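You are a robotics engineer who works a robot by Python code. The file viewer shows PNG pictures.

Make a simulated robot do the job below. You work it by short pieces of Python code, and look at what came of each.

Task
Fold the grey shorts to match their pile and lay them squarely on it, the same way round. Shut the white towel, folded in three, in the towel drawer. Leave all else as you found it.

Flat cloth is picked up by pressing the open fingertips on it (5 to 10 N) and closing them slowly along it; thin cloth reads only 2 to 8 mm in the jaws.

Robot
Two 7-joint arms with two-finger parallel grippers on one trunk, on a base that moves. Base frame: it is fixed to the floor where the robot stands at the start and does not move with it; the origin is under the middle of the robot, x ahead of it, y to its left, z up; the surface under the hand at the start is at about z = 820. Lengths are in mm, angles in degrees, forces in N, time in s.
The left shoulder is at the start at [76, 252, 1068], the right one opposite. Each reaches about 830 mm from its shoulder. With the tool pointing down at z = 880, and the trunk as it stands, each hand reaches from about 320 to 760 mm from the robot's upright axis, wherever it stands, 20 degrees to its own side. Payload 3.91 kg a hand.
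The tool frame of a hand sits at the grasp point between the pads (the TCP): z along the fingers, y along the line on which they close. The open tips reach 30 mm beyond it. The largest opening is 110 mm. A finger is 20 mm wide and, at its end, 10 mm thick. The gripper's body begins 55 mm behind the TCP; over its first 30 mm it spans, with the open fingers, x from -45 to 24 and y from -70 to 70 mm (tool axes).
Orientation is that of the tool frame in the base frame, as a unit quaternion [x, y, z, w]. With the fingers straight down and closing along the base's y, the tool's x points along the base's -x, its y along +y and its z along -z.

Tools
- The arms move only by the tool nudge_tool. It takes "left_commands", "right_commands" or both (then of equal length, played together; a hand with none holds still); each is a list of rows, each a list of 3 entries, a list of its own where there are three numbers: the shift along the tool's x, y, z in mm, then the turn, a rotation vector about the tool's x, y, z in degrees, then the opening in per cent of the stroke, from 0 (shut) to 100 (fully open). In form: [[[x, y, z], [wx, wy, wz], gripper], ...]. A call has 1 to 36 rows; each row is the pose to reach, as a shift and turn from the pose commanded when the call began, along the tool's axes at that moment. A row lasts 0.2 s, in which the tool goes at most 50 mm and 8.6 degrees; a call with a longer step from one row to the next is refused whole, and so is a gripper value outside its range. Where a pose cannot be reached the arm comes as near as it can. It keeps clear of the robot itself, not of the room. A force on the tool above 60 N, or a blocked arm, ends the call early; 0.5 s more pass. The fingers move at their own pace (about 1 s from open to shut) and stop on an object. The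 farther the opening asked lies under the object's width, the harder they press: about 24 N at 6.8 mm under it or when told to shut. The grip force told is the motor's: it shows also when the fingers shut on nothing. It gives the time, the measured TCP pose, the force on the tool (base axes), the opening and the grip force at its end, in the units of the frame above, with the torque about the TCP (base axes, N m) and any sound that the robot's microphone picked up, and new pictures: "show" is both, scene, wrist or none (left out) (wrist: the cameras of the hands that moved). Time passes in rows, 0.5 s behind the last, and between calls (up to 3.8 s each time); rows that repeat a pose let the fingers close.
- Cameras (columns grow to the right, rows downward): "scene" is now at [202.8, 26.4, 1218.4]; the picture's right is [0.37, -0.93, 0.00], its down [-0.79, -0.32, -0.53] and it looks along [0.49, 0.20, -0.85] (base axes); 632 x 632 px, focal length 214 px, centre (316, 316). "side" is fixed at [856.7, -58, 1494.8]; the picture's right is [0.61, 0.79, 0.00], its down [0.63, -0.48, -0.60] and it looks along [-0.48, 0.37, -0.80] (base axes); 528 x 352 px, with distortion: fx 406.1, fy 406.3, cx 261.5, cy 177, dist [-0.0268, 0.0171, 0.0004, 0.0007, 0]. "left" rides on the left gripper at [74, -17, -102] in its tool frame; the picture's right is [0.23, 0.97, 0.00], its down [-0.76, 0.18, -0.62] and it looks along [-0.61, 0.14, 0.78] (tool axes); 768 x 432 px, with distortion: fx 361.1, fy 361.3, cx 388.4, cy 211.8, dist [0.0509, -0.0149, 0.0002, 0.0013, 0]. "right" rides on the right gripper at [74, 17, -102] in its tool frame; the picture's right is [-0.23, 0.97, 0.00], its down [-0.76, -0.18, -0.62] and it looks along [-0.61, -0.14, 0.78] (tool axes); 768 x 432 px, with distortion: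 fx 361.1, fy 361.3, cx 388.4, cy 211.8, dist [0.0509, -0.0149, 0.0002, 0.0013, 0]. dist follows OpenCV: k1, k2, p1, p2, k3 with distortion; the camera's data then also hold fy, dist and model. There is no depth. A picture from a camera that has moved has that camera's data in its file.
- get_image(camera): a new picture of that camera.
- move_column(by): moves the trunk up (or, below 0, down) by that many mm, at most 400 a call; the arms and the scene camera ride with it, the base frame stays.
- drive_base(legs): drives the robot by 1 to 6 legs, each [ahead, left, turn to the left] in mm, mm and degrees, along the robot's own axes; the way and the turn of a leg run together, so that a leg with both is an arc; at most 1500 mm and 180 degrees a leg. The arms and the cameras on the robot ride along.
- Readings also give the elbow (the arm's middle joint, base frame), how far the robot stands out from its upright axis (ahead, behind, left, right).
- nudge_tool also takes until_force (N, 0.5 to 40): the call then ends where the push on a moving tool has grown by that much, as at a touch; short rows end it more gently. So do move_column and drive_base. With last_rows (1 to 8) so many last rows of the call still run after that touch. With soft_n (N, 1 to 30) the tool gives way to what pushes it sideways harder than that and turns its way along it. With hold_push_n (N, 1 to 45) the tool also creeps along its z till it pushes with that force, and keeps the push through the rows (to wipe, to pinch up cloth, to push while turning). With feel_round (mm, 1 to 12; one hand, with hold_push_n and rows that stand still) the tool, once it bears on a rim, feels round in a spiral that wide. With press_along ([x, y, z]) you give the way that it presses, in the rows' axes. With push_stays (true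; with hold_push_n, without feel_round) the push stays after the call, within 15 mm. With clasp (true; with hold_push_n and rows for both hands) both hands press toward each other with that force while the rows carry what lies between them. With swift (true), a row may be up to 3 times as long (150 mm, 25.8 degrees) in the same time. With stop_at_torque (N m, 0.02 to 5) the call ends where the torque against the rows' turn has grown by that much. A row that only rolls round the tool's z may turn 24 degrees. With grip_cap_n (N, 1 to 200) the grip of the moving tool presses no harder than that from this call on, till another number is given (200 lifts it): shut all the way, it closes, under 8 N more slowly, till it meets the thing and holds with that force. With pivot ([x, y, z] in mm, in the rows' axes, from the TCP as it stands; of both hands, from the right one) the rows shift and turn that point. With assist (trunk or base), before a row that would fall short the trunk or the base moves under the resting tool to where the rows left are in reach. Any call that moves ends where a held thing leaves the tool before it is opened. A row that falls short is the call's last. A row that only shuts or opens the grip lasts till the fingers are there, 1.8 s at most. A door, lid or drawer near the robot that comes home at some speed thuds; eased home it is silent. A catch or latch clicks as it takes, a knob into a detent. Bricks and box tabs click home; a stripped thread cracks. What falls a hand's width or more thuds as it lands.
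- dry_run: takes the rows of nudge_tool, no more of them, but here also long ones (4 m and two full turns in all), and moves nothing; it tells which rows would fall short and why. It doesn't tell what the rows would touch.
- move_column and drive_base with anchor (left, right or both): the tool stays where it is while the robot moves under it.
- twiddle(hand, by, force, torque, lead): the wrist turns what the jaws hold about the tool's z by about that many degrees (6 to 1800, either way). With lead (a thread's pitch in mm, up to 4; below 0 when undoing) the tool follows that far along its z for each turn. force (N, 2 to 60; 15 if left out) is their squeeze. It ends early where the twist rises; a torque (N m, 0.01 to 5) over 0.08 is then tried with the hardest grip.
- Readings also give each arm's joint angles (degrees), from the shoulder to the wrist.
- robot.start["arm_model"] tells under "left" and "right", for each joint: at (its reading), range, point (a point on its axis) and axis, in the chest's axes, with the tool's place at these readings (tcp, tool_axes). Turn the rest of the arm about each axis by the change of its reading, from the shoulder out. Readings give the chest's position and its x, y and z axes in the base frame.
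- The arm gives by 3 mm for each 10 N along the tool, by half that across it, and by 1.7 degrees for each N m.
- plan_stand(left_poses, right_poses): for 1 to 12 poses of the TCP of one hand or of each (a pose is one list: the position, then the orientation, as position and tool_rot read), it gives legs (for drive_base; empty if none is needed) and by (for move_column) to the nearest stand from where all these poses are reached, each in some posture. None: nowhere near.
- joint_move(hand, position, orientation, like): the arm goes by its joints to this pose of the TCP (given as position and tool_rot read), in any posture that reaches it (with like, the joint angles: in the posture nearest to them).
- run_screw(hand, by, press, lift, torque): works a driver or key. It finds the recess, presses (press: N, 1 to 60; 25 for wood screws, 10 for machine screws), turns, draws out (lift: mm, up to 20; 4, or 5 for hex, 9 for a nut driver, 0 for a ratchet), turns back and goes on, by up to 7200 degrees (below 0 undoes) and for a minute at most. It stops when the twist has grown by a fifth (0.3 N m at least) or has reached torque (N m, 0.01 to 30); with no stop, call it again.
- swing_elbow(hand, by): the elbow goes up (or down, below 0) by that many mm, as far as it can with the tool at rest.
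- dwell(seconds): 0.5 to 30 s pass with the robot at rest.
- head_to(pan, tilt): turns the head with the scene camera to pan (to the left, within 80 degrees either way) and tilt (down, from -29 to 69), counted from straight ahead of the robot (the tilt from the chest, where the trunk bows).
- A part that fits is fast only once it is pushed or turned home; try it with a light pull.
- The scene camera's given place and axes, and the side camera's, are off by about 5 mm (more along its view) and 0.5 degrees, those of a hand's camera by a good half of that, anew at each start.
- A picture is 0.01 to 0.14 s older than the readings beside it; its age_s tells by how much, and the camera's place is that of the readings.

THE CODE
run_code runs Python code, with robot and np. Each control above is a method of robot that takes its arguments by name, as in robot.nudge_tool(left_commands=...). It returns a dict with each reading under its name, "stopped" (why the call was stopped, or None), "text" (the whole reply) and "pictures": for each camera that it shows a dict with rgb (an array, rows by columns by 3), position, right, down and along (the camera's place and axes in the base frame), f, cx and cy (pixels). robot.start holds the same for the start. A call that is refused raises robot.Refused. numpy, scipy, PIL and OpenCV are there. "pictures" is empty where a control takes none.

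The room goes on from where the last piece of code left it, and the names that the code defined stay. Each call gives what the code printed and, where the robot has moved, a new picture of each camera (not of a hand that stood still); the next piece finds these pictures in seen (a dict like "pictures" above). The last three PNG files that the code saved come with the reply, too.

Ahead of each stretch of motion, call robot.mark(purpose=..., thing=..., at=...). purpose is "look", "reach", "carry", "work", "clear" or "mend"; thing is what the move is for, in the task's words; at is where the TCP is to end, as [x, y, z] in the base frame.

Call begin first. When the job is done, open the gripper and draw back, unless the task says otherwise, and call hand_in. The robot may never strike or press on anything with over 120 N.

Request:
begin()

```text
The code runs in /workdir/runs/start0.
t: 0.0
left_position: [395.5, 394.7, 1055.5]
left_tool_rot: [0.004, 1.0, 0.002, 0.001]
left_force: [0.0, 0.0, 0.0]
left_wrist_torque: [0.0, 0.0, 0.0]
left_grip_width: 110.0
left_finger_force: 0.0
left_joint angles: [18.7, 112.8, 32.5, 115.8, 117.6, -95.6, 35.7]
left_elbow: [133.9, 553.0, 1202.1]
right_position: [500.6, 2.8, 1043.6]
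right_tool_rot: [0.004, 1.0, 0.001, 0.003]
right_force: [0.0, 0.0, 0.0]
right_wrist_torque: [0.0, 0.0, 0.0]
right_grip_width: 110.0
right_finger_force: 0.0
right_joint angles: [141.4, 10.1, -87.4, 82.6, -71.9, 98.0, -105.5]
right_elbow: [388.9, -281.0, 1180.0]
trunk travel left (down, up): [-331.0, 184.0]
robot x, y, heading: [1.7, -2.9, 0.3]
stands out: [540.0, 310.0, 630.0, 340.0]
chest position: [59.1, 0.2, 1078.3]
chest axes: [[0.8488, 0.0, -0.5288], [0.0, 1.0, 0.0], [0.5288, 0.0, 0.8488]]
head pan, tilt: [22.0, 58.1]
at 0 s; pictures: scene, right, left, side
```

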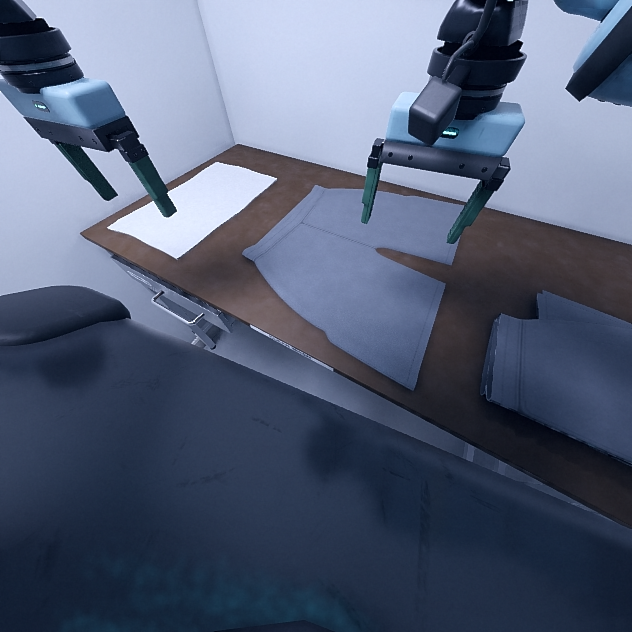

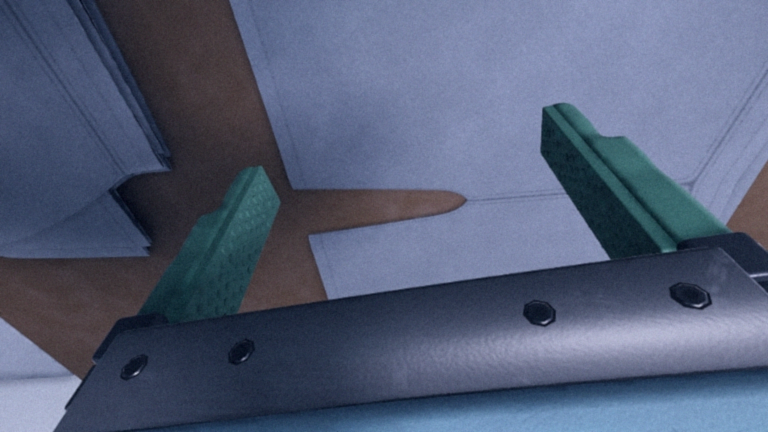

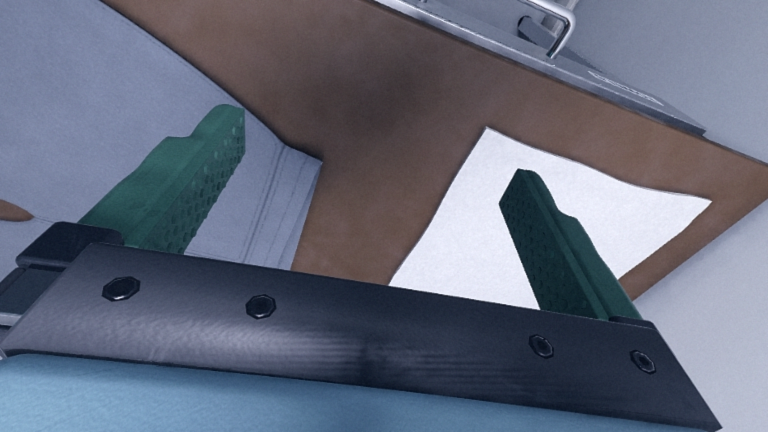

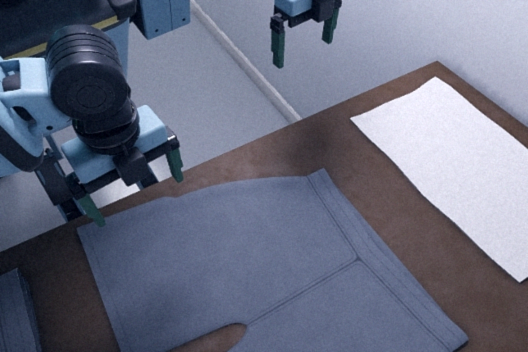

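```python
import numpy as np, cv2
from PIL import Image
s=robot.start
print(s.keys())
for k,p in s['pictures'].items():
    print(k,{a:(b if a!='rgb' else b.shape) for a,b in p.items()})
print(s['arm_model'])
def up(p,name,box=None,k=2,gamma=1.0):
    im=p['rgb']
    if box: im=im[box[1]:box[3],box[0]:box[2]]
    im=(255*(im/255.)**gamma).astype(np.uint8)
    Image.fromarray(im).resize((int(im.shape[1]*k),int(im.shape[0]*k)),Image.LANCZOS).save(name)
up(s['pictures']['scene'],'a.png',(60,120,632,540),2.5,0.7)
up(s['pictures']['side'],'b.png',None,2.5,0.8)
up(s['pictures']['right'],'c.png',None,2,0.8)
```

```text
dict_keys(['stopped', 'text', 't', 'left_position', 'left_tool_rot', 'left_force', 'left_wrist_torque', 'left_grip_width', 'left_finger_force', 'left_joint angles', 'left_elbow', 'right_position', 'right_tool_rot', 'right_force', 'right_wrist_torque', 'right_grip_width', 'right_finger_force', 'right_joint angles', 'right_elbow', 'trunk travel left (down, up)', 'robot x, y, heading', 'stands out', 'chest position', 'chest axes', 'head pan, tilt', 'pictures', 'arm_model'])
scene {'position': array([ 202.8,   26.4, 1218.4]), 'right': array([ 0.3738, -0.9275,  0.    ]), 'down': array([-0.787 , -0.3172, -0.5291]), 'along': array([ 0.4907,  0.1978, -0.8486]), 'f': 213.7, 'cx': 316.0, 'cy': 316.0, 'age_s': 0.034, 'rgb': (632, 632, 3)}
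right {'position': array([ 426.6,   20. , 1144.9]), 'right': array([0.2332, 0.9724, 0.0042]), 'down': array([ 0.7563, -0.1841,  0.6277]), 'along': array([ 0.6112, -0.1433, -0.7784]), 'f': 361.1, 'cx': 388.4, 'cy': 211.8, 'fy': 361.3, 'dist': array([ 0.0509, -0.0149,  0.0002,  0.0013,  0.    ]), 'model': 'radial', 'age_s': 0.032, 'rgb': (432, 768, 3)}
left {'position': array([ 321.5,  377.3, 1157.9]), 'right': array([-0.2194,  0.9756,  0.0042]), 'down': array([0.7617, 0.1687, 0.6257]), 'along': array([ 0.6097,  0.1405, -0.7801]), 'f': 361.1, 'cx': 388.4, 'cy': 211.8, 'fy': 361.3, 'dist': array([ 0.0509, -0.0149,  0.0002,  0.0013,  0.    ]), 'model': 'radial', 'age_s': 0.025, 'rgb': (432, 768, 3)}
side {'position': array([ 856.7,  -58. , 1494.8]), 'right': array([0.6073, 0.7945, 0.    ]), 'down': array([ 0.6332, -0.484 , -0.604 ]), 'along': array([-0.4799,  0.3668, -0.797 ]), 'f': 406.1, 'cx': 261.5, 'cy': 177.0, 'fy': 406.3, 'dist': array([-0.0268,  0.0171,  0.0004,  0.0007,  0.    ]), 'model': 'radial', 'age_s': 0.037, 'rgb': (352, 528, 3)}
{'left': {'at': [18.73, 112.8, 32.47, 115.77, 117.6, -95.56, 35.73], 'range': [[-66.0, 170.0], [-23.0, 147.0], [-147.0, 147.0], [2.0, 144.0], [-164.0, 164.0], [-115.0, 115.0], [-172.0, 172.0]], 'point': [[20.0, 182.0, 0.0], [20.0, 252.0, 0.0], [7.6, 344.0, 36.6], [-2.2, 552.5, 144.3], [64.8, 516.9, 213.7], [196.5, 394.1, 319.5], [225.7, 394.3, 272.9]], 'axis': [[0.0, -1.0, 0.0], [0.9471, 0.0, 0.3211], [0.1244, -0.9218, -0.367], [0.7581, 0.327, -0.5642], [-0.6306, 0.5881, -0.5065], [-0.4986, -0.807, -0.3164], [-0.531, -0.0042, 0.8474]], 'slides': [False, False, False, False, False, False, False], 'tcp': [297.4, 394.9, 158.5], 'tool_axes': [[-0.8474, 0.008, -0.5309], [0.0045, 1.0, 0.0078], [0.531, 0.0042, -0.8474]]}, 'right': {'at': [141.44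, 10.15, -87.37, 82.55, -71.93, 98.03, -105.51], 'range': [[-66.0, 170.0], [-23.0, 147.0], [-147.0, 147.0], [2.0, 144.0], [-164.0, 164.0], [-115.0, 115.0], [-172.0, 172.0]], 'point': [[20.0, -182.0, 0.0], [20.0, -252.0, 0.0], [81.3, -269.6, 76.9], [226.4, -281.1, 261.2], [259.4, -196.6, 309.4], [291.3, 2.3, 364.7], [320.7, 2.4, 318.2]], 'axis': [[0.0, -1.0, 0.0], [0.782, 0.0, -0.6233], [0.6135, -0.1762, 0.7698], [-0.7862, -0.0451, 0.6163], [0.1528, 0.9522, 0.2646], [-0.8131, 0.2733, -0.514], [0.5348, 0.0023, -0.8449]], 'slides': [False, False, False, False, False, False, False], 'tcp': [392.9, 2.7, 204.2], 'tool_axes': [[-0.8449, 0.0061, -0.5348], [0.004, 1.0, 0.0052], [0.5348, 0.0023, -0.8449]]}}
at 0 s; pictures: a.png, b.png, c.png
```

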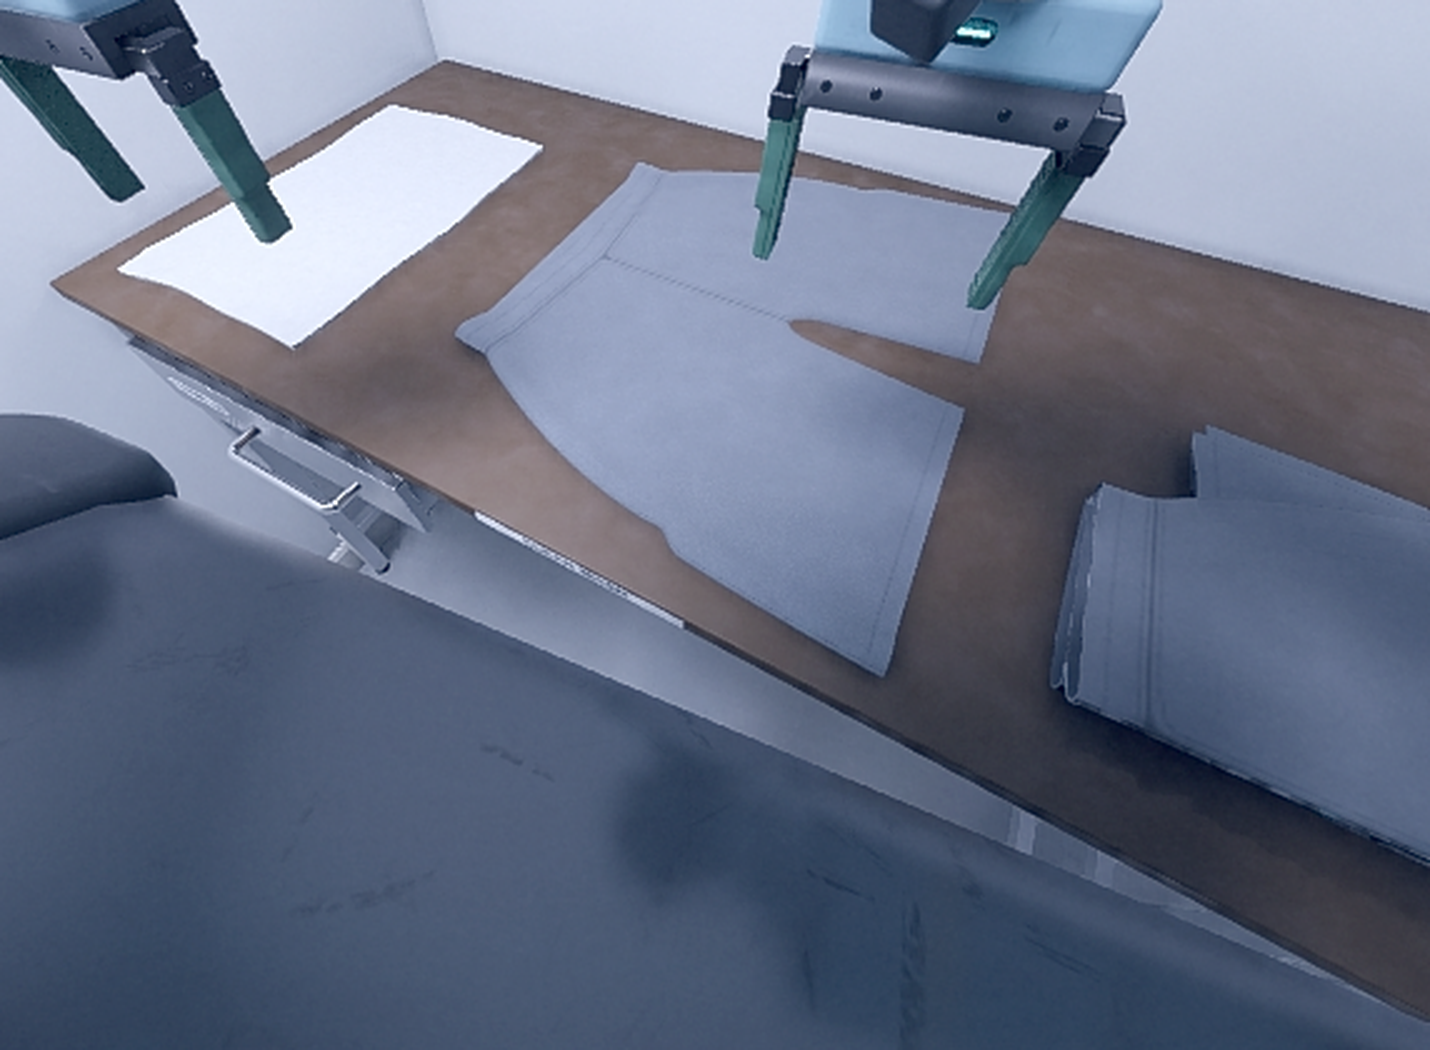

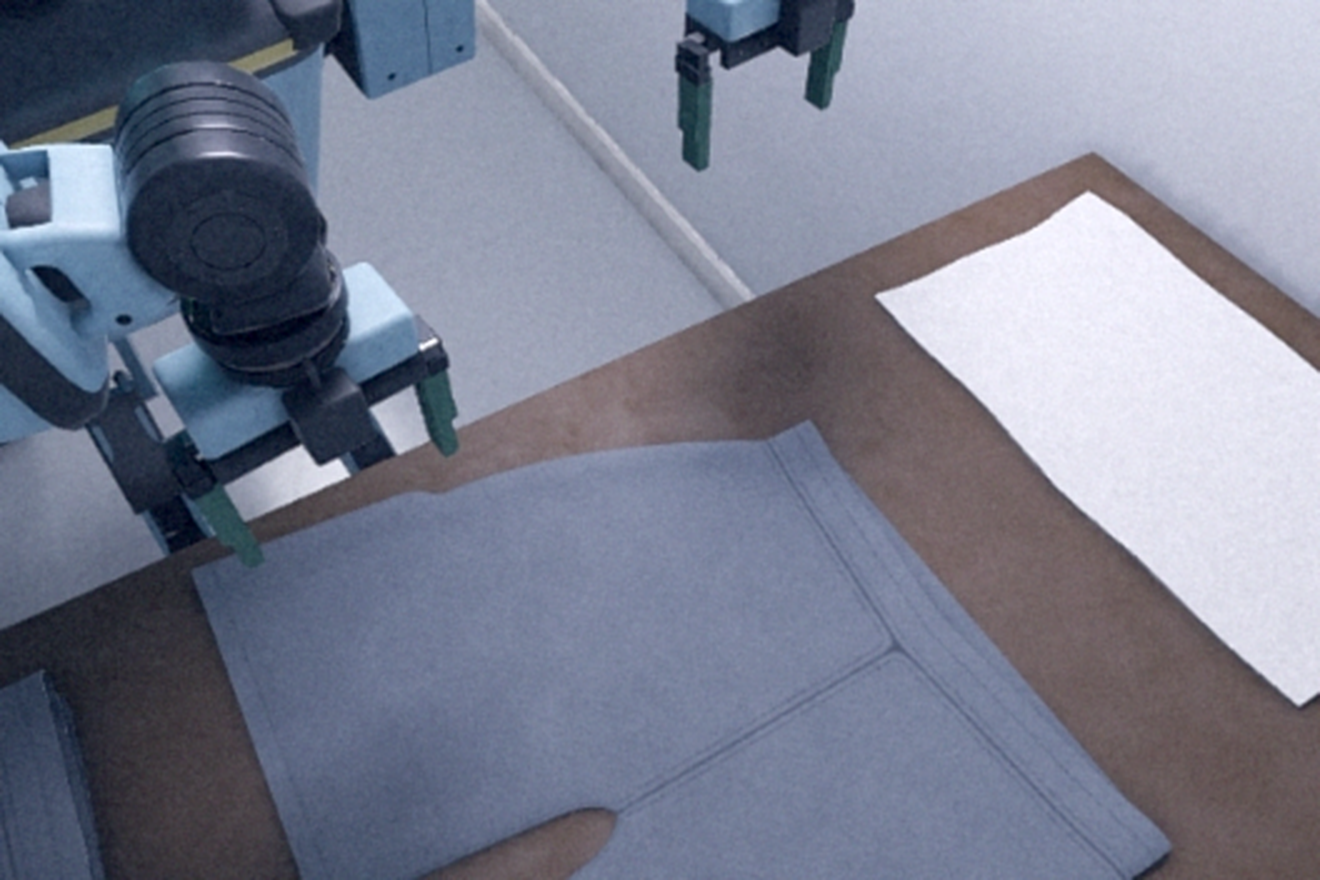

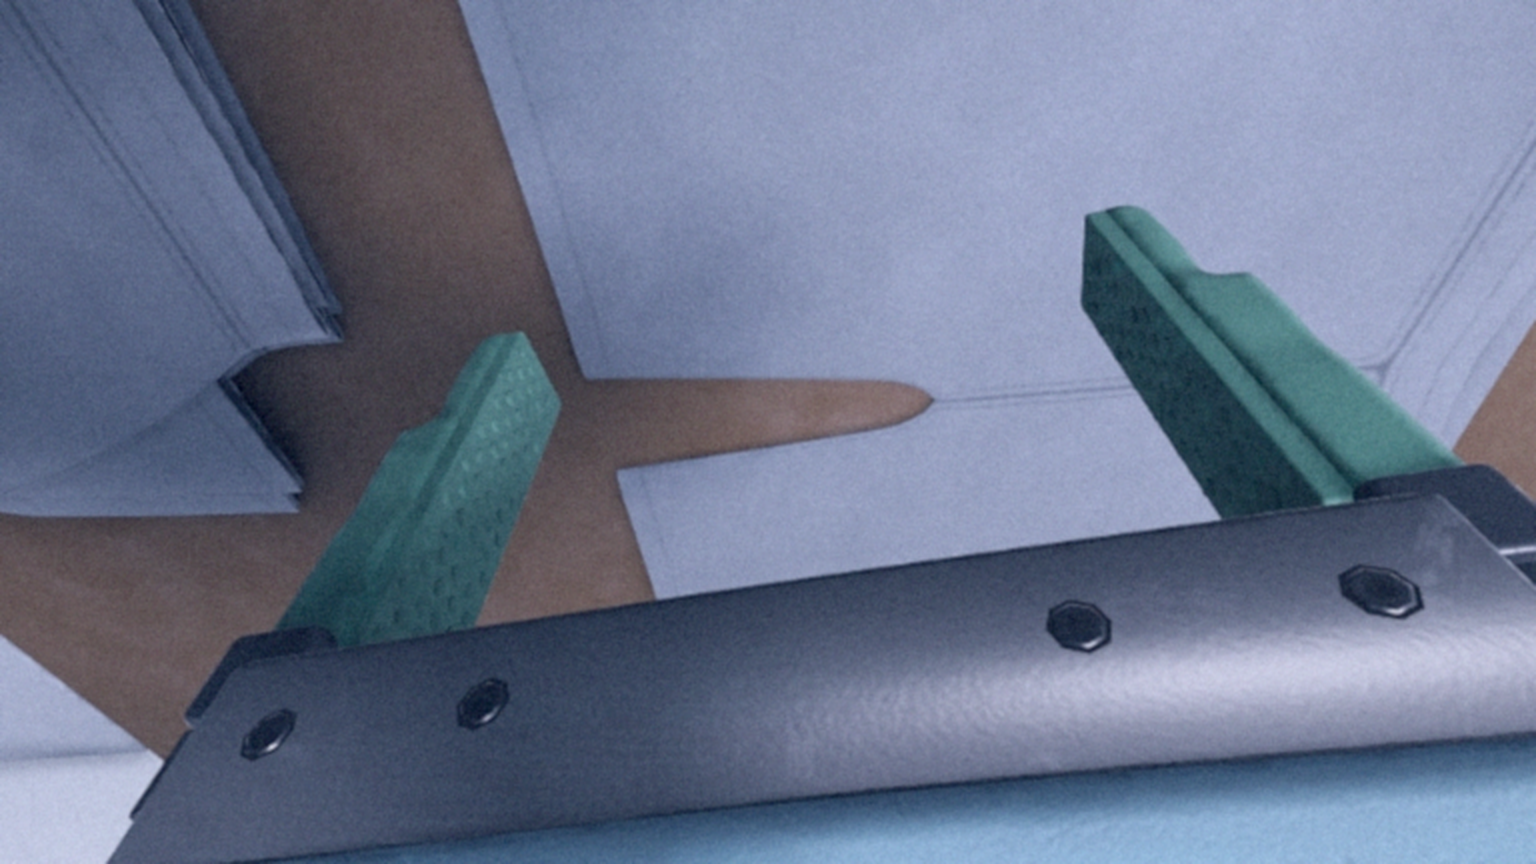

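```python
from scipy.spatial.transform import Rotation as R, Slerp
def K(p): return np.array([[p['f'],0,p['cx']],[0,p.get('fy',p['f']),p['cy']],[0,0,1.]])
def D(p): return np.array(p.get('dist',np.zeros(5)),float)
def M(p): return np.array([p['right'],p['down'],p['along']],float)
def proj(p,P):
    P=np.asarray(P,float); sh=P.shape[:-1]
    c=(P.reshape(-1,3)-p['position'])@M(p).T
    x=c[:,0]/c[:,2]; y=c[:,1]/c[:,2]; r2=x*x+y*y
    k1,k2,p1,p2,k3=D(p)
    f=1+k1*r2+k2*r2**2+k3*r2**3
    xd=x*f+2*p1*x*y+p2*(r2+2*x*x); yd=y*f+p1*(r2+2*y*y)+2*p2*x*y
    u=p['f']*xd+p['cx']; v=p.get('fy',p['f'])*yd+p['cy']
    bad=(c[:,2]<=1)|((r2>2.2)&(k1!=0))
    u[bad]=-1e4; v[bad]=-1e4
    return np.stack([u,v],-1).reshape(*sh,2)
def ray(p,uv):
    n=cv2.undistortPoints(np.array([[uv]],float),K(p),D(p))[0,0]
    d=np.array([n[0],n[1],1.])@M(p); return d/np.linalg.norm(d)
def hit(p,uv,z=820):
    d=ray(p,uv); return p['position']+d*(z-p['position'][2])/d[2]
def tri(*obs):
    A=np.zeros((3,3));b=np.zeros(3)
    for p,uv in obs:
        d=ray(p,uv);Q=np.eye(3)-np.outer(d,d);A+=Q;b+=Q@p['position']
    X=np.linalg.solve(A,b)
    return X,[float(np.linalg.norm(np.cross(X-p['position'],ray(p,uv)))) for p,uv in obs]
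def ortho(p,name=None,x=(250,1050),y=(-750,950),z=820,k=1.0,gamma=0.75,grid=100):
    xs=np.arange(x[1],x[0],-1/k); ys=np.arange(y[1],y[0],-1/k)
    X,Y=np.meshgrid(xs,ys,indexing='ij')
    uv=proj(p,np.stack([X,Y,np.full_like(X,z)],-1)).astype(np.float32)
    im=cv2.remap(p['rgb'],uv[...,0],uv[...,1],cv2.INTER_CUBIC)
    im=np.ascontiguousarray((255*(im/255.)**gamma).astype(np.uint8))
    if grid:
        ov=im.copy()
        for gx in range(int(np.ceil(x[0]/grid))*grid,x[1],grid):
            r=int((x[1]-gx)*k); cv2.line(ov,(0,r),(im.shape[1],r),(255,255,0),1); cv2.putText(im,str(gx),(2,r-2),0,0.45,(255,60,60),1);cv2.putText(ov,str(gx),(2,r-2),0,0.45,(255,60,60),1)
        for gy in range(int(np.ceil(y[0]/grid))*grid,y[1],grid):
            c=int((y[1]-gy)*k); cv2.line(ov,(c,0),(c,im.shape[0]),(255,255,0),1); cv2.putText(im,str(gy),(c+2,12),0,0.45,(255,60,60),1);cv2.putText(ov,str(gy),(c+2,12),0,0.45,(255,60,60),1)
        im=cv2.addWeighted(im,0.7,ov,0.3,0)
    if name: Image.fromarray(im).save(name)
    return im
P0=s['pictures']
ortho(P0['scene'],'a.png',k=0.9)
ortho(P0['side'],'b.png',k=0.9)
robot.mark(purpose='look',thing='pile of shorts',at=[500.6,2.8,1043.6])
r=robot.head_to(pan=-35,tilt=42)
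S1=r['pictures']['scene']
ortho(S1,'c.png',k=0.9)
print(r['text'])
```

```text
t: 1.7
left_position: [395.5, 394.7, 1055.5]
left_tool_rot: [0.004, 1.0, 0.002, 0.001]
left_force: [-0.2, 0.0, 0.0]
left_wrist_torque: [0.0, -0.02, 0.0]
left_grip_width: 110.0
left_finger_force: 0.1
left_joint angles: [18.7, 112.8, 32.5, 115.8, 117.6, -95.6, 35.7]
left_elbow: [133.9, 553.0, 1202.1]
right_position: [500.6, 2.8, 1043.6]
right_tool_rot: [0.004, 1.0, 0.001, 0.003]
right_force: [0.1, -0.1, 0.1]
right_wrist_torque: [0.01, 0.02, 0.0]
right_grip_width: 110.0
right_finger_force: 0.1
right_joint angles: [141.4, 10.1, -87.4, 82.6, -71.9, 98.0, -105.5]
right_elbow: [388.9, -281.0, 1180.0]
trunk travel left (down, up): [-331.0, 184.0]
robot x, y, heading: [1.7, -2.9, 0.3]
stands out: [540.0, 310.0, 630.0, 340.0]
chest position: [59.1, 0.2, 1078.3]
chest axes: [[0.8488, 0.0, -0.5288], [0.0, 1.0, 0.0], [0.5288, 0.0, 0.8488]]
head pan, tilt: [-34.9, 42.0]
at 2 s; pictures: scene, side, a.png, b.png, c.png
```

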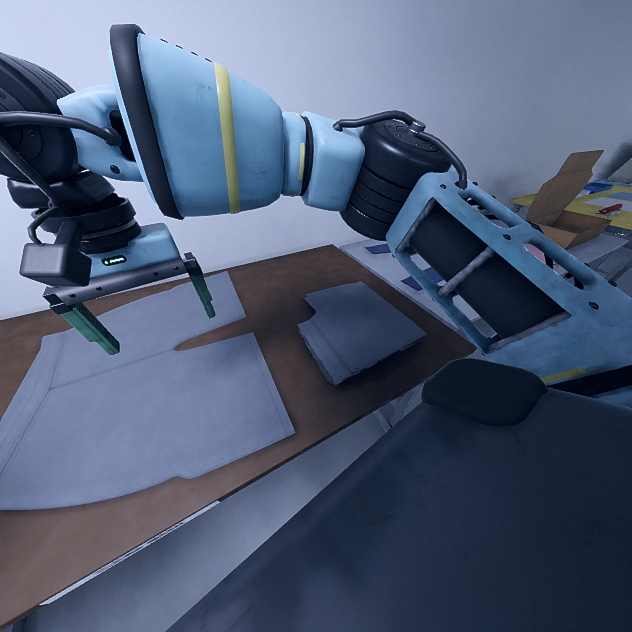

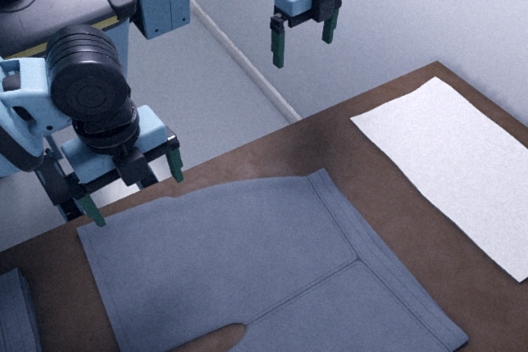

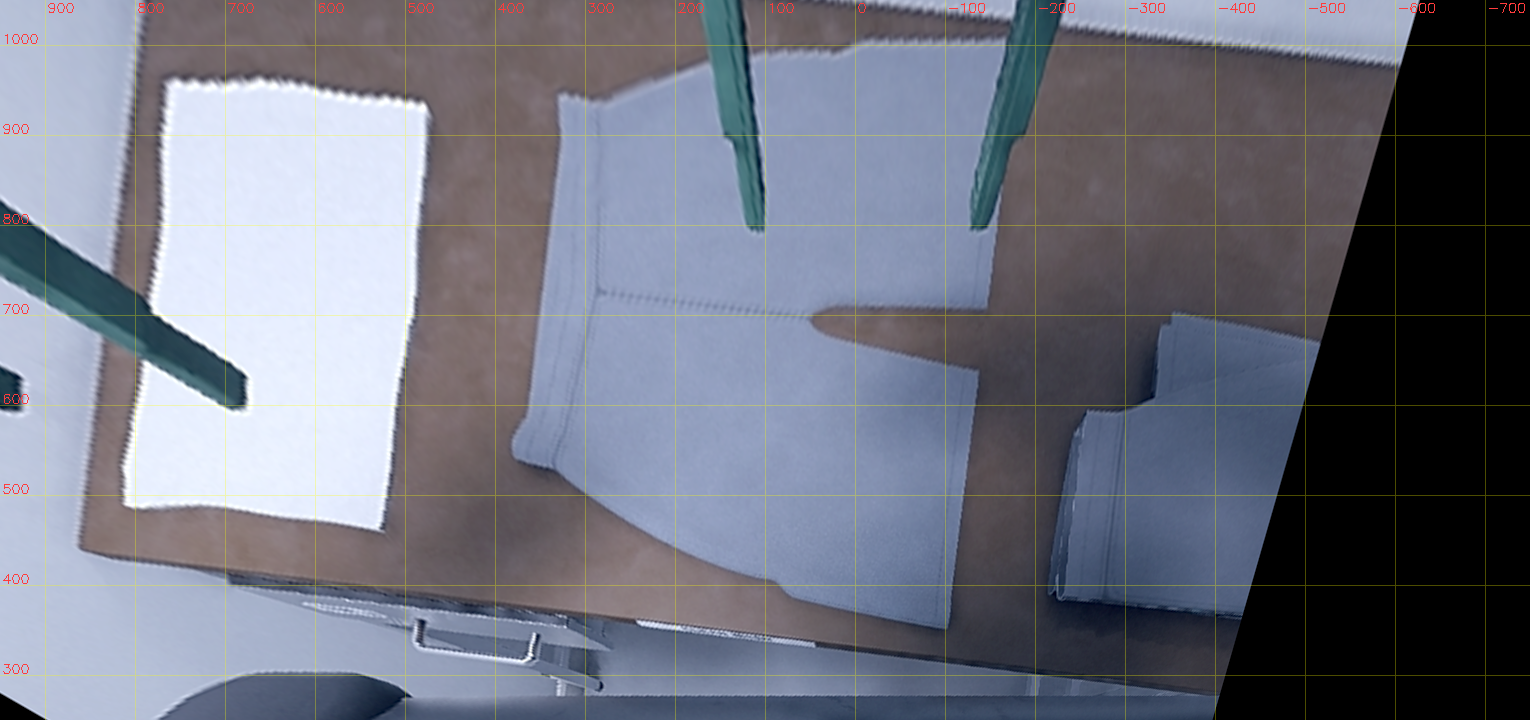

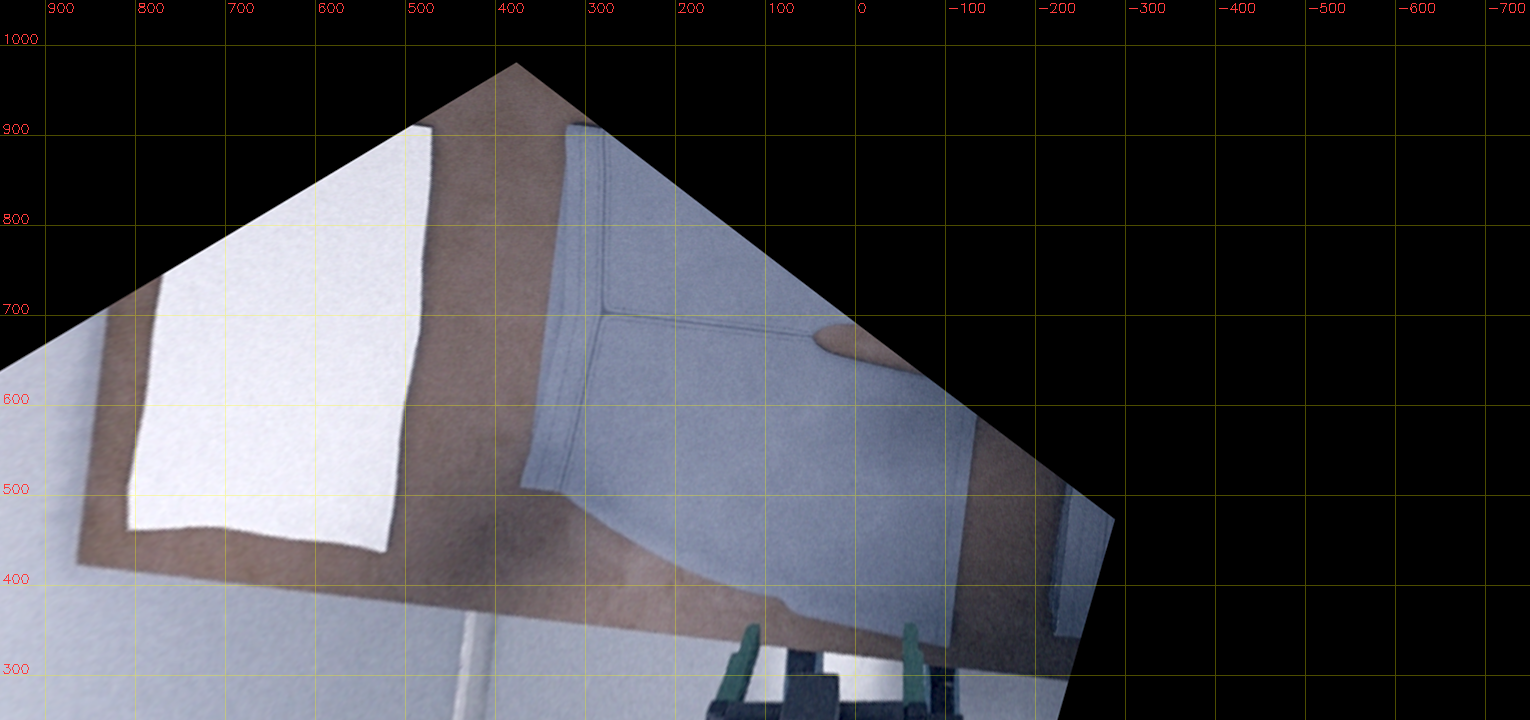

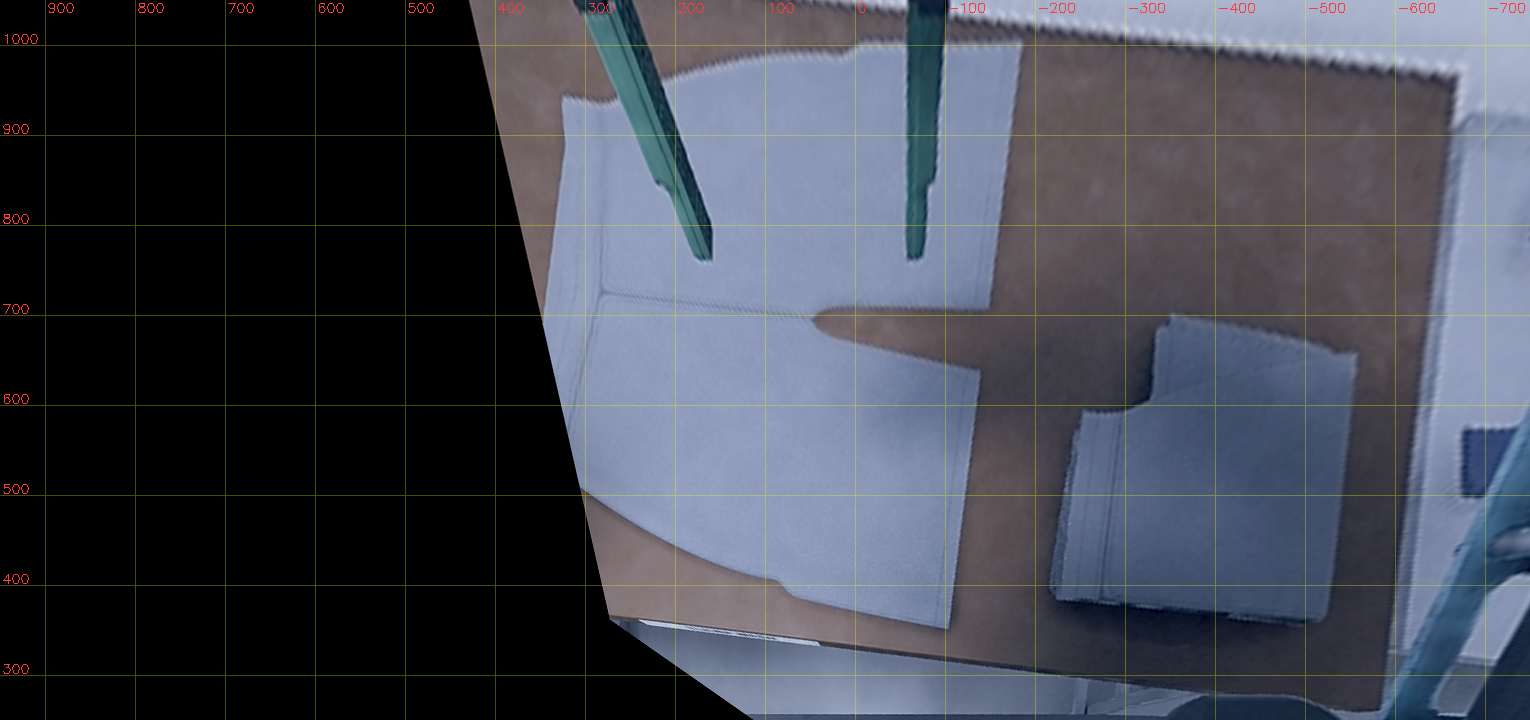

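```python
up(S1,'a.png',(280,260,450,400),8,0.6)
up(P0['scene'],'b.png',(90,230,360,390),5,0.7)
up(P0['left'],'c.png',(380,0,768,180),4,0.8)
```

```text
at 2 s; pictures: a.png, b.png, c.png
```

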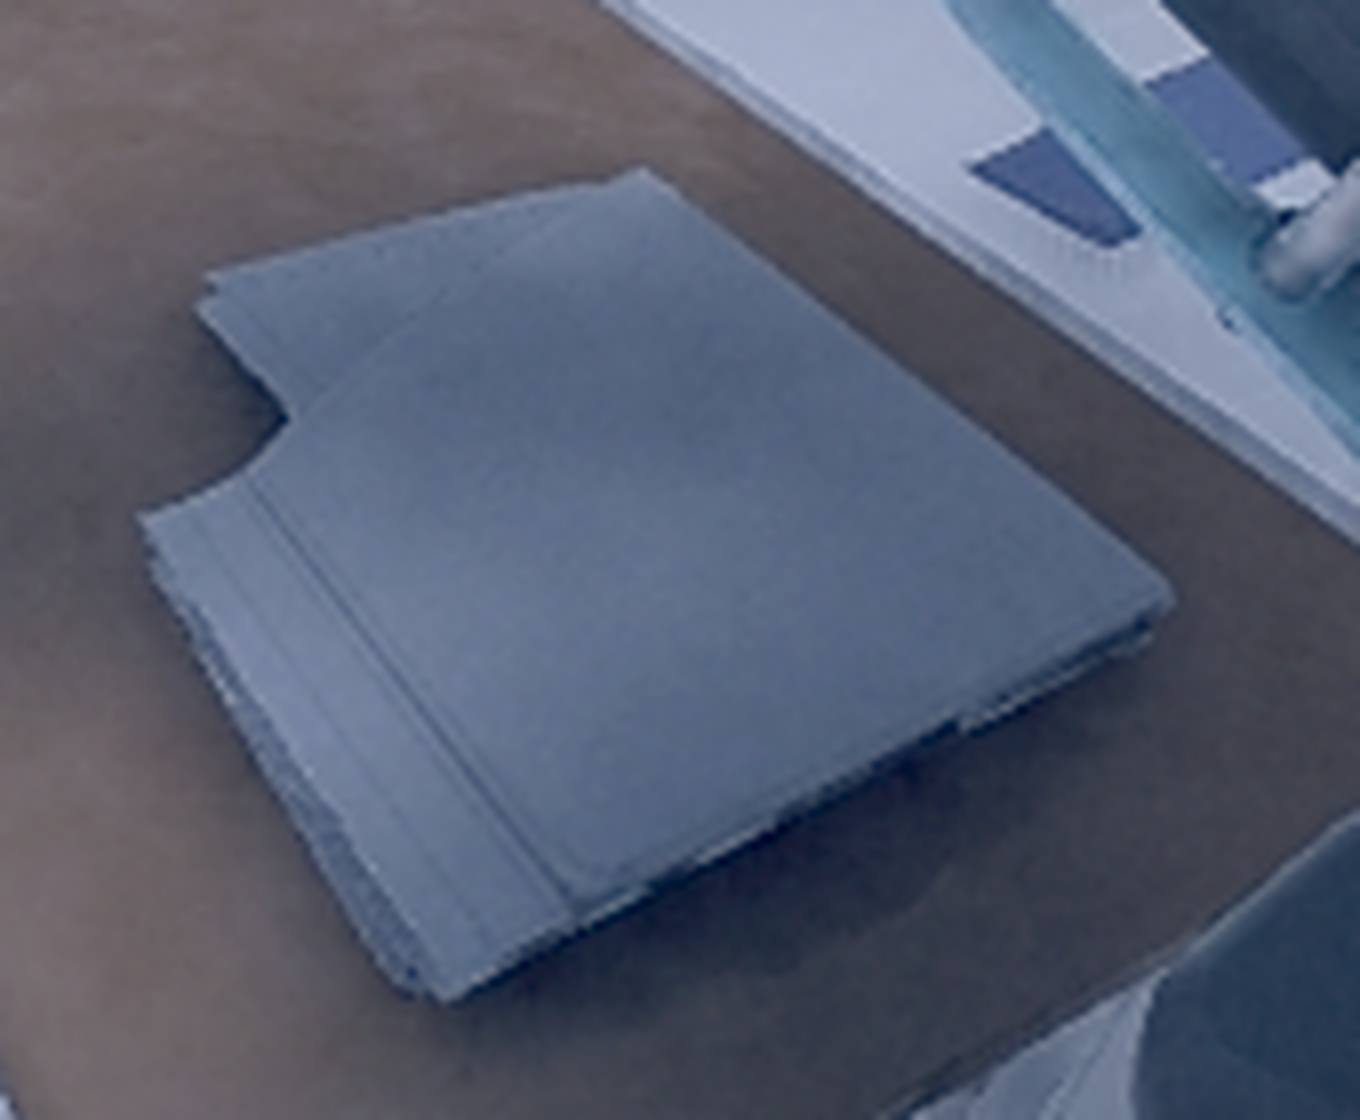

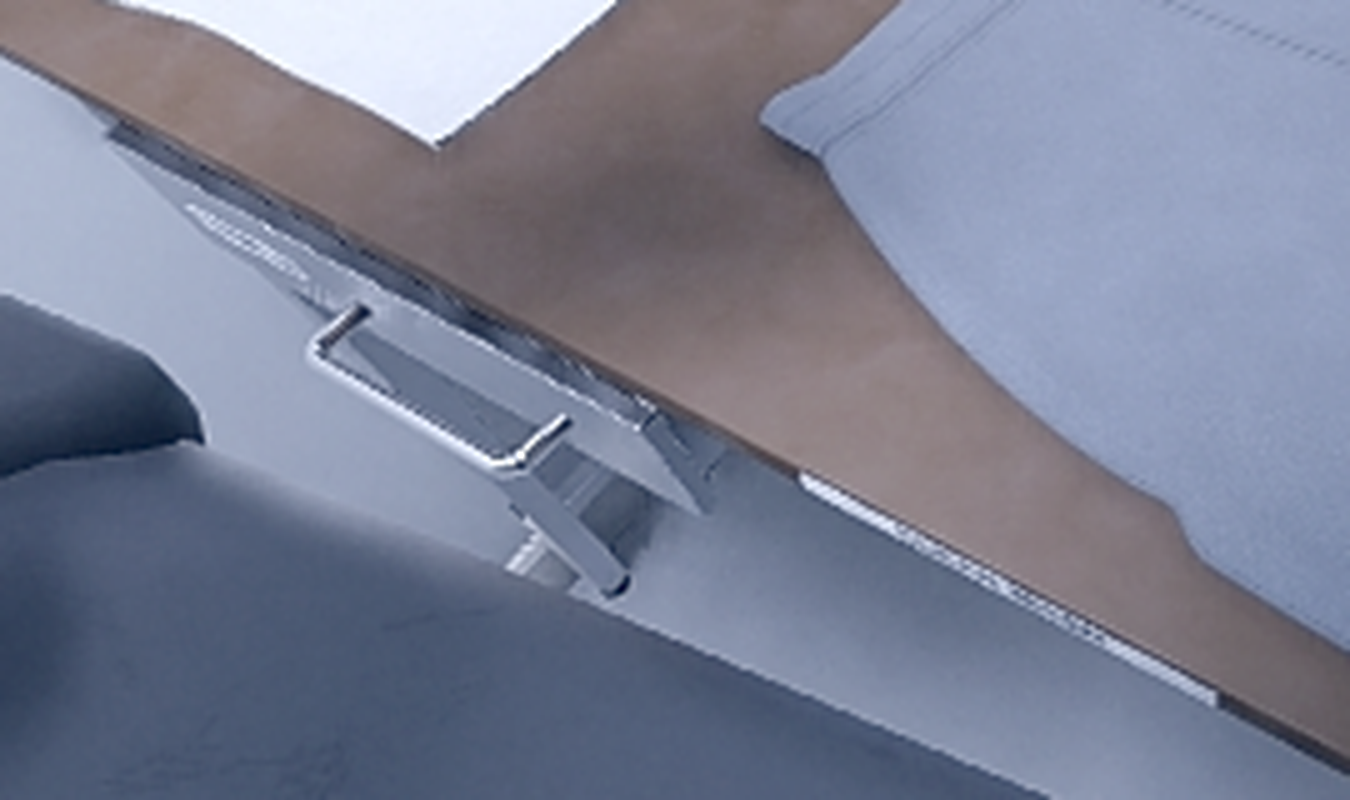

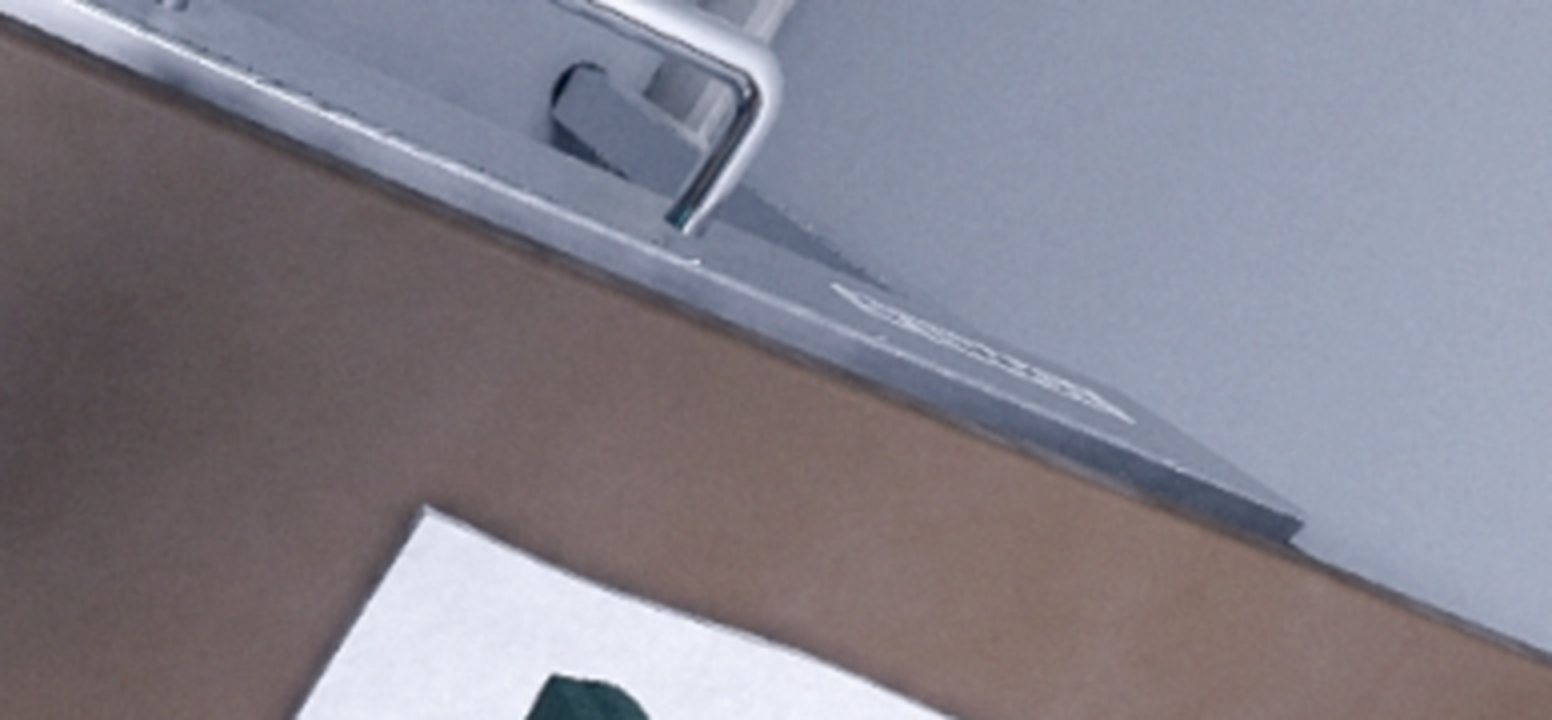

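```python
sc,sd,rc,lc=P0['scene'],P0['side'],P0['right'],P0['left']
pts={
'crotch':[(sc,(375.6,249)),(sd,(246,326)),(rc,(466.3,199.7)),(S1,(174,348))],
'hem_near_out':[(sc,(413.8,390)),(sd,(76.5,228.5)),(S1,(295,433.5))],
'hem_near_in':[(sc,(445.5,283)),(rc,(291.5,189)),(S1,(252.5,332))],
'hem_far_in':[(sc,(451.5,265)),(rc,(308,234.5)),(S1,(246,317))],
'towel_nr':[(sc,(177.2,258.7)),(sd,(350,118)),(lc,(486,126))],
'towel_nl':[(sc,(107,227.5)),(sd,(435,76.3)),(lc,(712,200.5))],
'waist_near':[(sc,(242,253.5)),(sd,(324,168)),(lc,(322.5,161))],
'waist_mid':[(sc,(302,222.5)),(sd,(358.5,259)),(rc,(692,185))],
}
for k,o in pts.items():
    X,e=tri(*o); print(k,X.round(1),np.round(e,1),[hit(p,uv,825)[:2].round(0) for p,uv in o])
def plane(p,name,O,U,V,w,h,k=4,gamma=0.8):
    a=np.arange(0,w,1/k);b=np.arange(0,h,1/k)
    B,A=np.meshgrid(b,a,indexing='ij')
    P=np.array(O)+A[...,None]*np.array(U)+B[...,None]*np.array(V)
    uv=proj(p,P).astype(np.float32)
    im=cv2.remap(p['rgb'],uv[...,0],uv[...,1],cv2.INTER_CUBIC)
    im=(255*(im/255.)**gamma).astype(np.uint8)
    if name: Image.fromarray(im).save(name)
    return im
a=np.radians(-6.7); U=np.array([np.sin(a),-np.cos(a),0])
A=hit(S1,(38,604),825);B=hit(S1,(219,499),825);print(A,B)
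U=(B-A)/np.linalg.norm(B-A)
i1=plane(S1,None,A-U*20+[0,0,15],U,[0,0,-1],250,60,k=5)
A=hit(sc,(249.5,324),825);B=hit(sc,(333.5,368),825);print(A,B)
U=(B-A)/np.linalg.norm(B-A)
i2=plane(sc,None,A-U*20+[0,0,15],U,[0,0,-1],250,60,k=5)
Image.fromarray(np.vstack([i1,i2])).save('a.png')
```

```text
crotch [680.4  46.1 830.9] [2.1 1.  3.6 4.4] [array([688.,  49.]), array([679.,  46.]), array([681.,  49.]), array([691.,  44.])]
hem_near_out [ 346.  -100.4  835.1] [2.3 2.2 1.1] [array([ 351., -102.]), array([ 337., -103.]), array([ 348., -101.])]
hem_near_in [ 619.3 -131.7  835.2] [2.  3.8 3.6] [array([ 633., -135.]), array([ 622., -133.]), array([ 631., -137.])]
hem_far_in [ 685.3 -140.   834.7] [2.3 4.6 3.3] [array([ 701., -145.]), array([ 689., -140.]), array([ 699., -146.])]
towel_nr [450.2 504.1 838.2] [0.9 2.5 1.7] [array([458., 519.]), array([442., 519.]), array([455., 508.])]
towel_nl [477.6 773.5 840.2] [3.2 4.6 4. ] [array([485., 799.]), array([466., 800.]), array([487., 788.])]
waist_near [521.9 356.9 842.1] [1.4 2.  3.1] [array([538., 373.]), array([514., 369.]), array([530., 354.])]
waist_mid [708.5 272.5 833.9] [1.7 0.5 1.6] [array([720., 280.]), array([706., 277.]), array([718., 279.])]
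[360.90835618 238.22221463 825.        ] [335.08978622  37.84194265 825.        ]
[359.05225215 241.37676475 825.        ] [335.55398595  44.37716093 825.        ]
at 2 s; pictures: a.png
```

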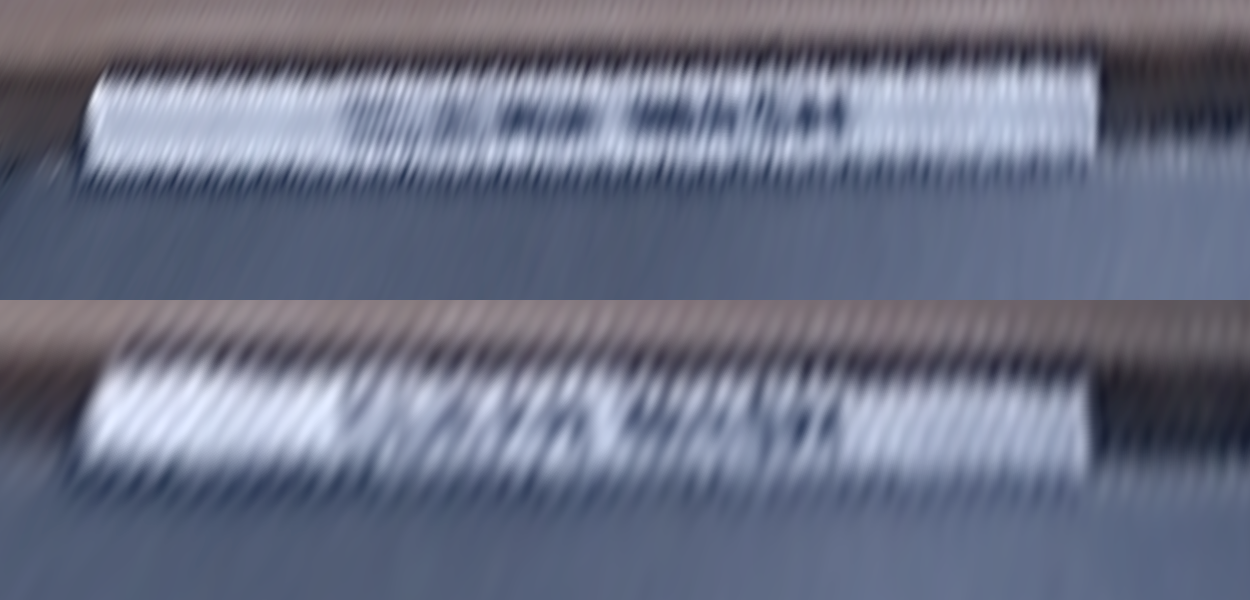

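```python
TH=np.radians(-6.7); Uh=np.array([np.cos(TH),np.sin(TH),0]); Vh=np.array([-np.sin(TH),np.cos(TH),0]); Zh=np.array([0,0,1.])
def T(u,v,z): return u*Uh+v*Vh+z*Zh
def uvz(P): P=np.asarray(P,float); return np.stack([P@Uh,P@Vh,P[...,2]],-1)
def orthoT(p,name=None,u=(280,1050),v=(-600,950),z=834,k=1.0,gamma=0.75,grid=50,marks=()):
    us=np.arange(u[1],u[0],-1/k); vs=np.arange(v[1],v[0],-1/k)
    A,B=np.meshgrid(us,vs,indexing='ij')
    uv=proj(p,A[...,None]*Uh+B[...,None]*Vh+z*Zh).astype(np.float32)
    im=cv2.remap(p['rgb'],uv[...,0],uv[...,1],cv2.INTER_CUBIC)
    im=np.ascontiguousarray((255*(im/255.)**gamma).astype(np.uint8))
    if grid:
        ov=im.copy()
        gus=range(int(np.ceil(u[0]/grid))*grid,int(u[1]),grid); gvs=range(int(np.ceil(v[0]/grid))*grid,int(v[1]),grid)
        for g in gus: r=int((u[1]-g)*k); cv2.line(ov,(0,r),(im.shape[1],r),(255,255,0),1)
        for g in gvs: c=int((v[1]-g)*k); cv2.line(ov,(c,0),(c,im.shape[0]),(255,255,0),1)
        im=cv2.addWeighted(im,0.75,ov,0.25,0)
        for g in gus: cv2.putText(im,str(g),(2,int((u[1]-g)*k)-2),0,0.42,(255,40,40),1)
        for g in gvs: cv2.putText(im,str(g),(int((v[1]-g)*k)+2,12),0,0.42,(255,40,40),1)
    for m in marks: cv2.circle(im,(int((v[1]-m[1])*k),int((u[1]-m[0])*k)),4,(255,0,0),1)
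    if name: Image.fromarray(im).save(name)
    return im
pp={'waist_near':[(sc,(488,400.5)),(S1,(335.5,384.5)),(sd,(17.5,268))],
'waist_far':[(sc,(501,313.7)),(S1,(297.2,324.5)),(rc,(170,170))],
'hem_far':[(sc,(543,290.4)),(S1,(305.5,294.3)),(rc,(148.5,255))]}
for k,o in pp.items():
    X,e=tri(*o); print(k,uvz(X).round(1),np.round(e,1))
orthoT(S1,'a.png',u=(300,1050),v=(-580,480),z=834,k=1.4)
orthoT(sc,'b.png',u=(300,1050),v=(-200,900),z=834,k=1.4)
orthoT(rc,'c.png',u=(400,900),v=(-500,450),z=834,k=1.6)
def ori(ydir,zdir=(0,0,-1)):
    z=np.array(zdir,float);z/=np.linalg.norm(z);y=np.array(ydir,float);y=y-z*(y@z);y/=np.linalg.norm(y)
    return R.from_matrix(np.column_stack([np.cross(y,z),y,z]))
def pose(P,Rr): return list(map(float,P))+list(map(float,Rr.as_quat()))
for yl,yr in [(-Uh,Uh),(Uh,-Uh)]:
    print('tool x left',ori(yl).as_matrix()[:,0].round(2))
    print(robot.plan_stand(left_poses=[pose(T(495,395,862),ori(yl)),pose(T(850,395,870),ori(yl))],right_poses=[pose(T(375,-40,862),ori(yr)),pose(T(970,-40,870),ori(yr))]))
    print(robot.plan_stand(left_poses=[pose(T(850,395,870),ori(yl))],right_poses=[pose(T(970,-40,870),ori(yr))]))
```

```text
waist_near [ 393.  -166.5  850.2] [2.5 1.1 1.9]
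waist_far [ 592.9 -171.4  840.6] [3.2 4.  7.2]
hem_far [ 698.4 -247.4  845.5] [2.7 4.  6.4]
tool x left [-0.12 -0.99 -0.  ]
{'stopped': None, 'text': 'legs: None\nby: None', 'legs': None, 'by': None, 'pictures': {}}
{'stopped': None, 'text': 'legs: None\nby: None', 'legs': None, 'by': None, 'pictures': {}}
tool x left [0.12 0.99 0.  ]
{'stopped': None, 'text': 'legs: None\nby: None', 'legs': None, 'by': None, 'pictures': {}}
{'stopped': None, 'text': 'legs: None\nby: None', 'legs': None, 'by': None, 'pictures': {}}
at 2 s; pictures: scene, side, a.png, b.png, c.png
```

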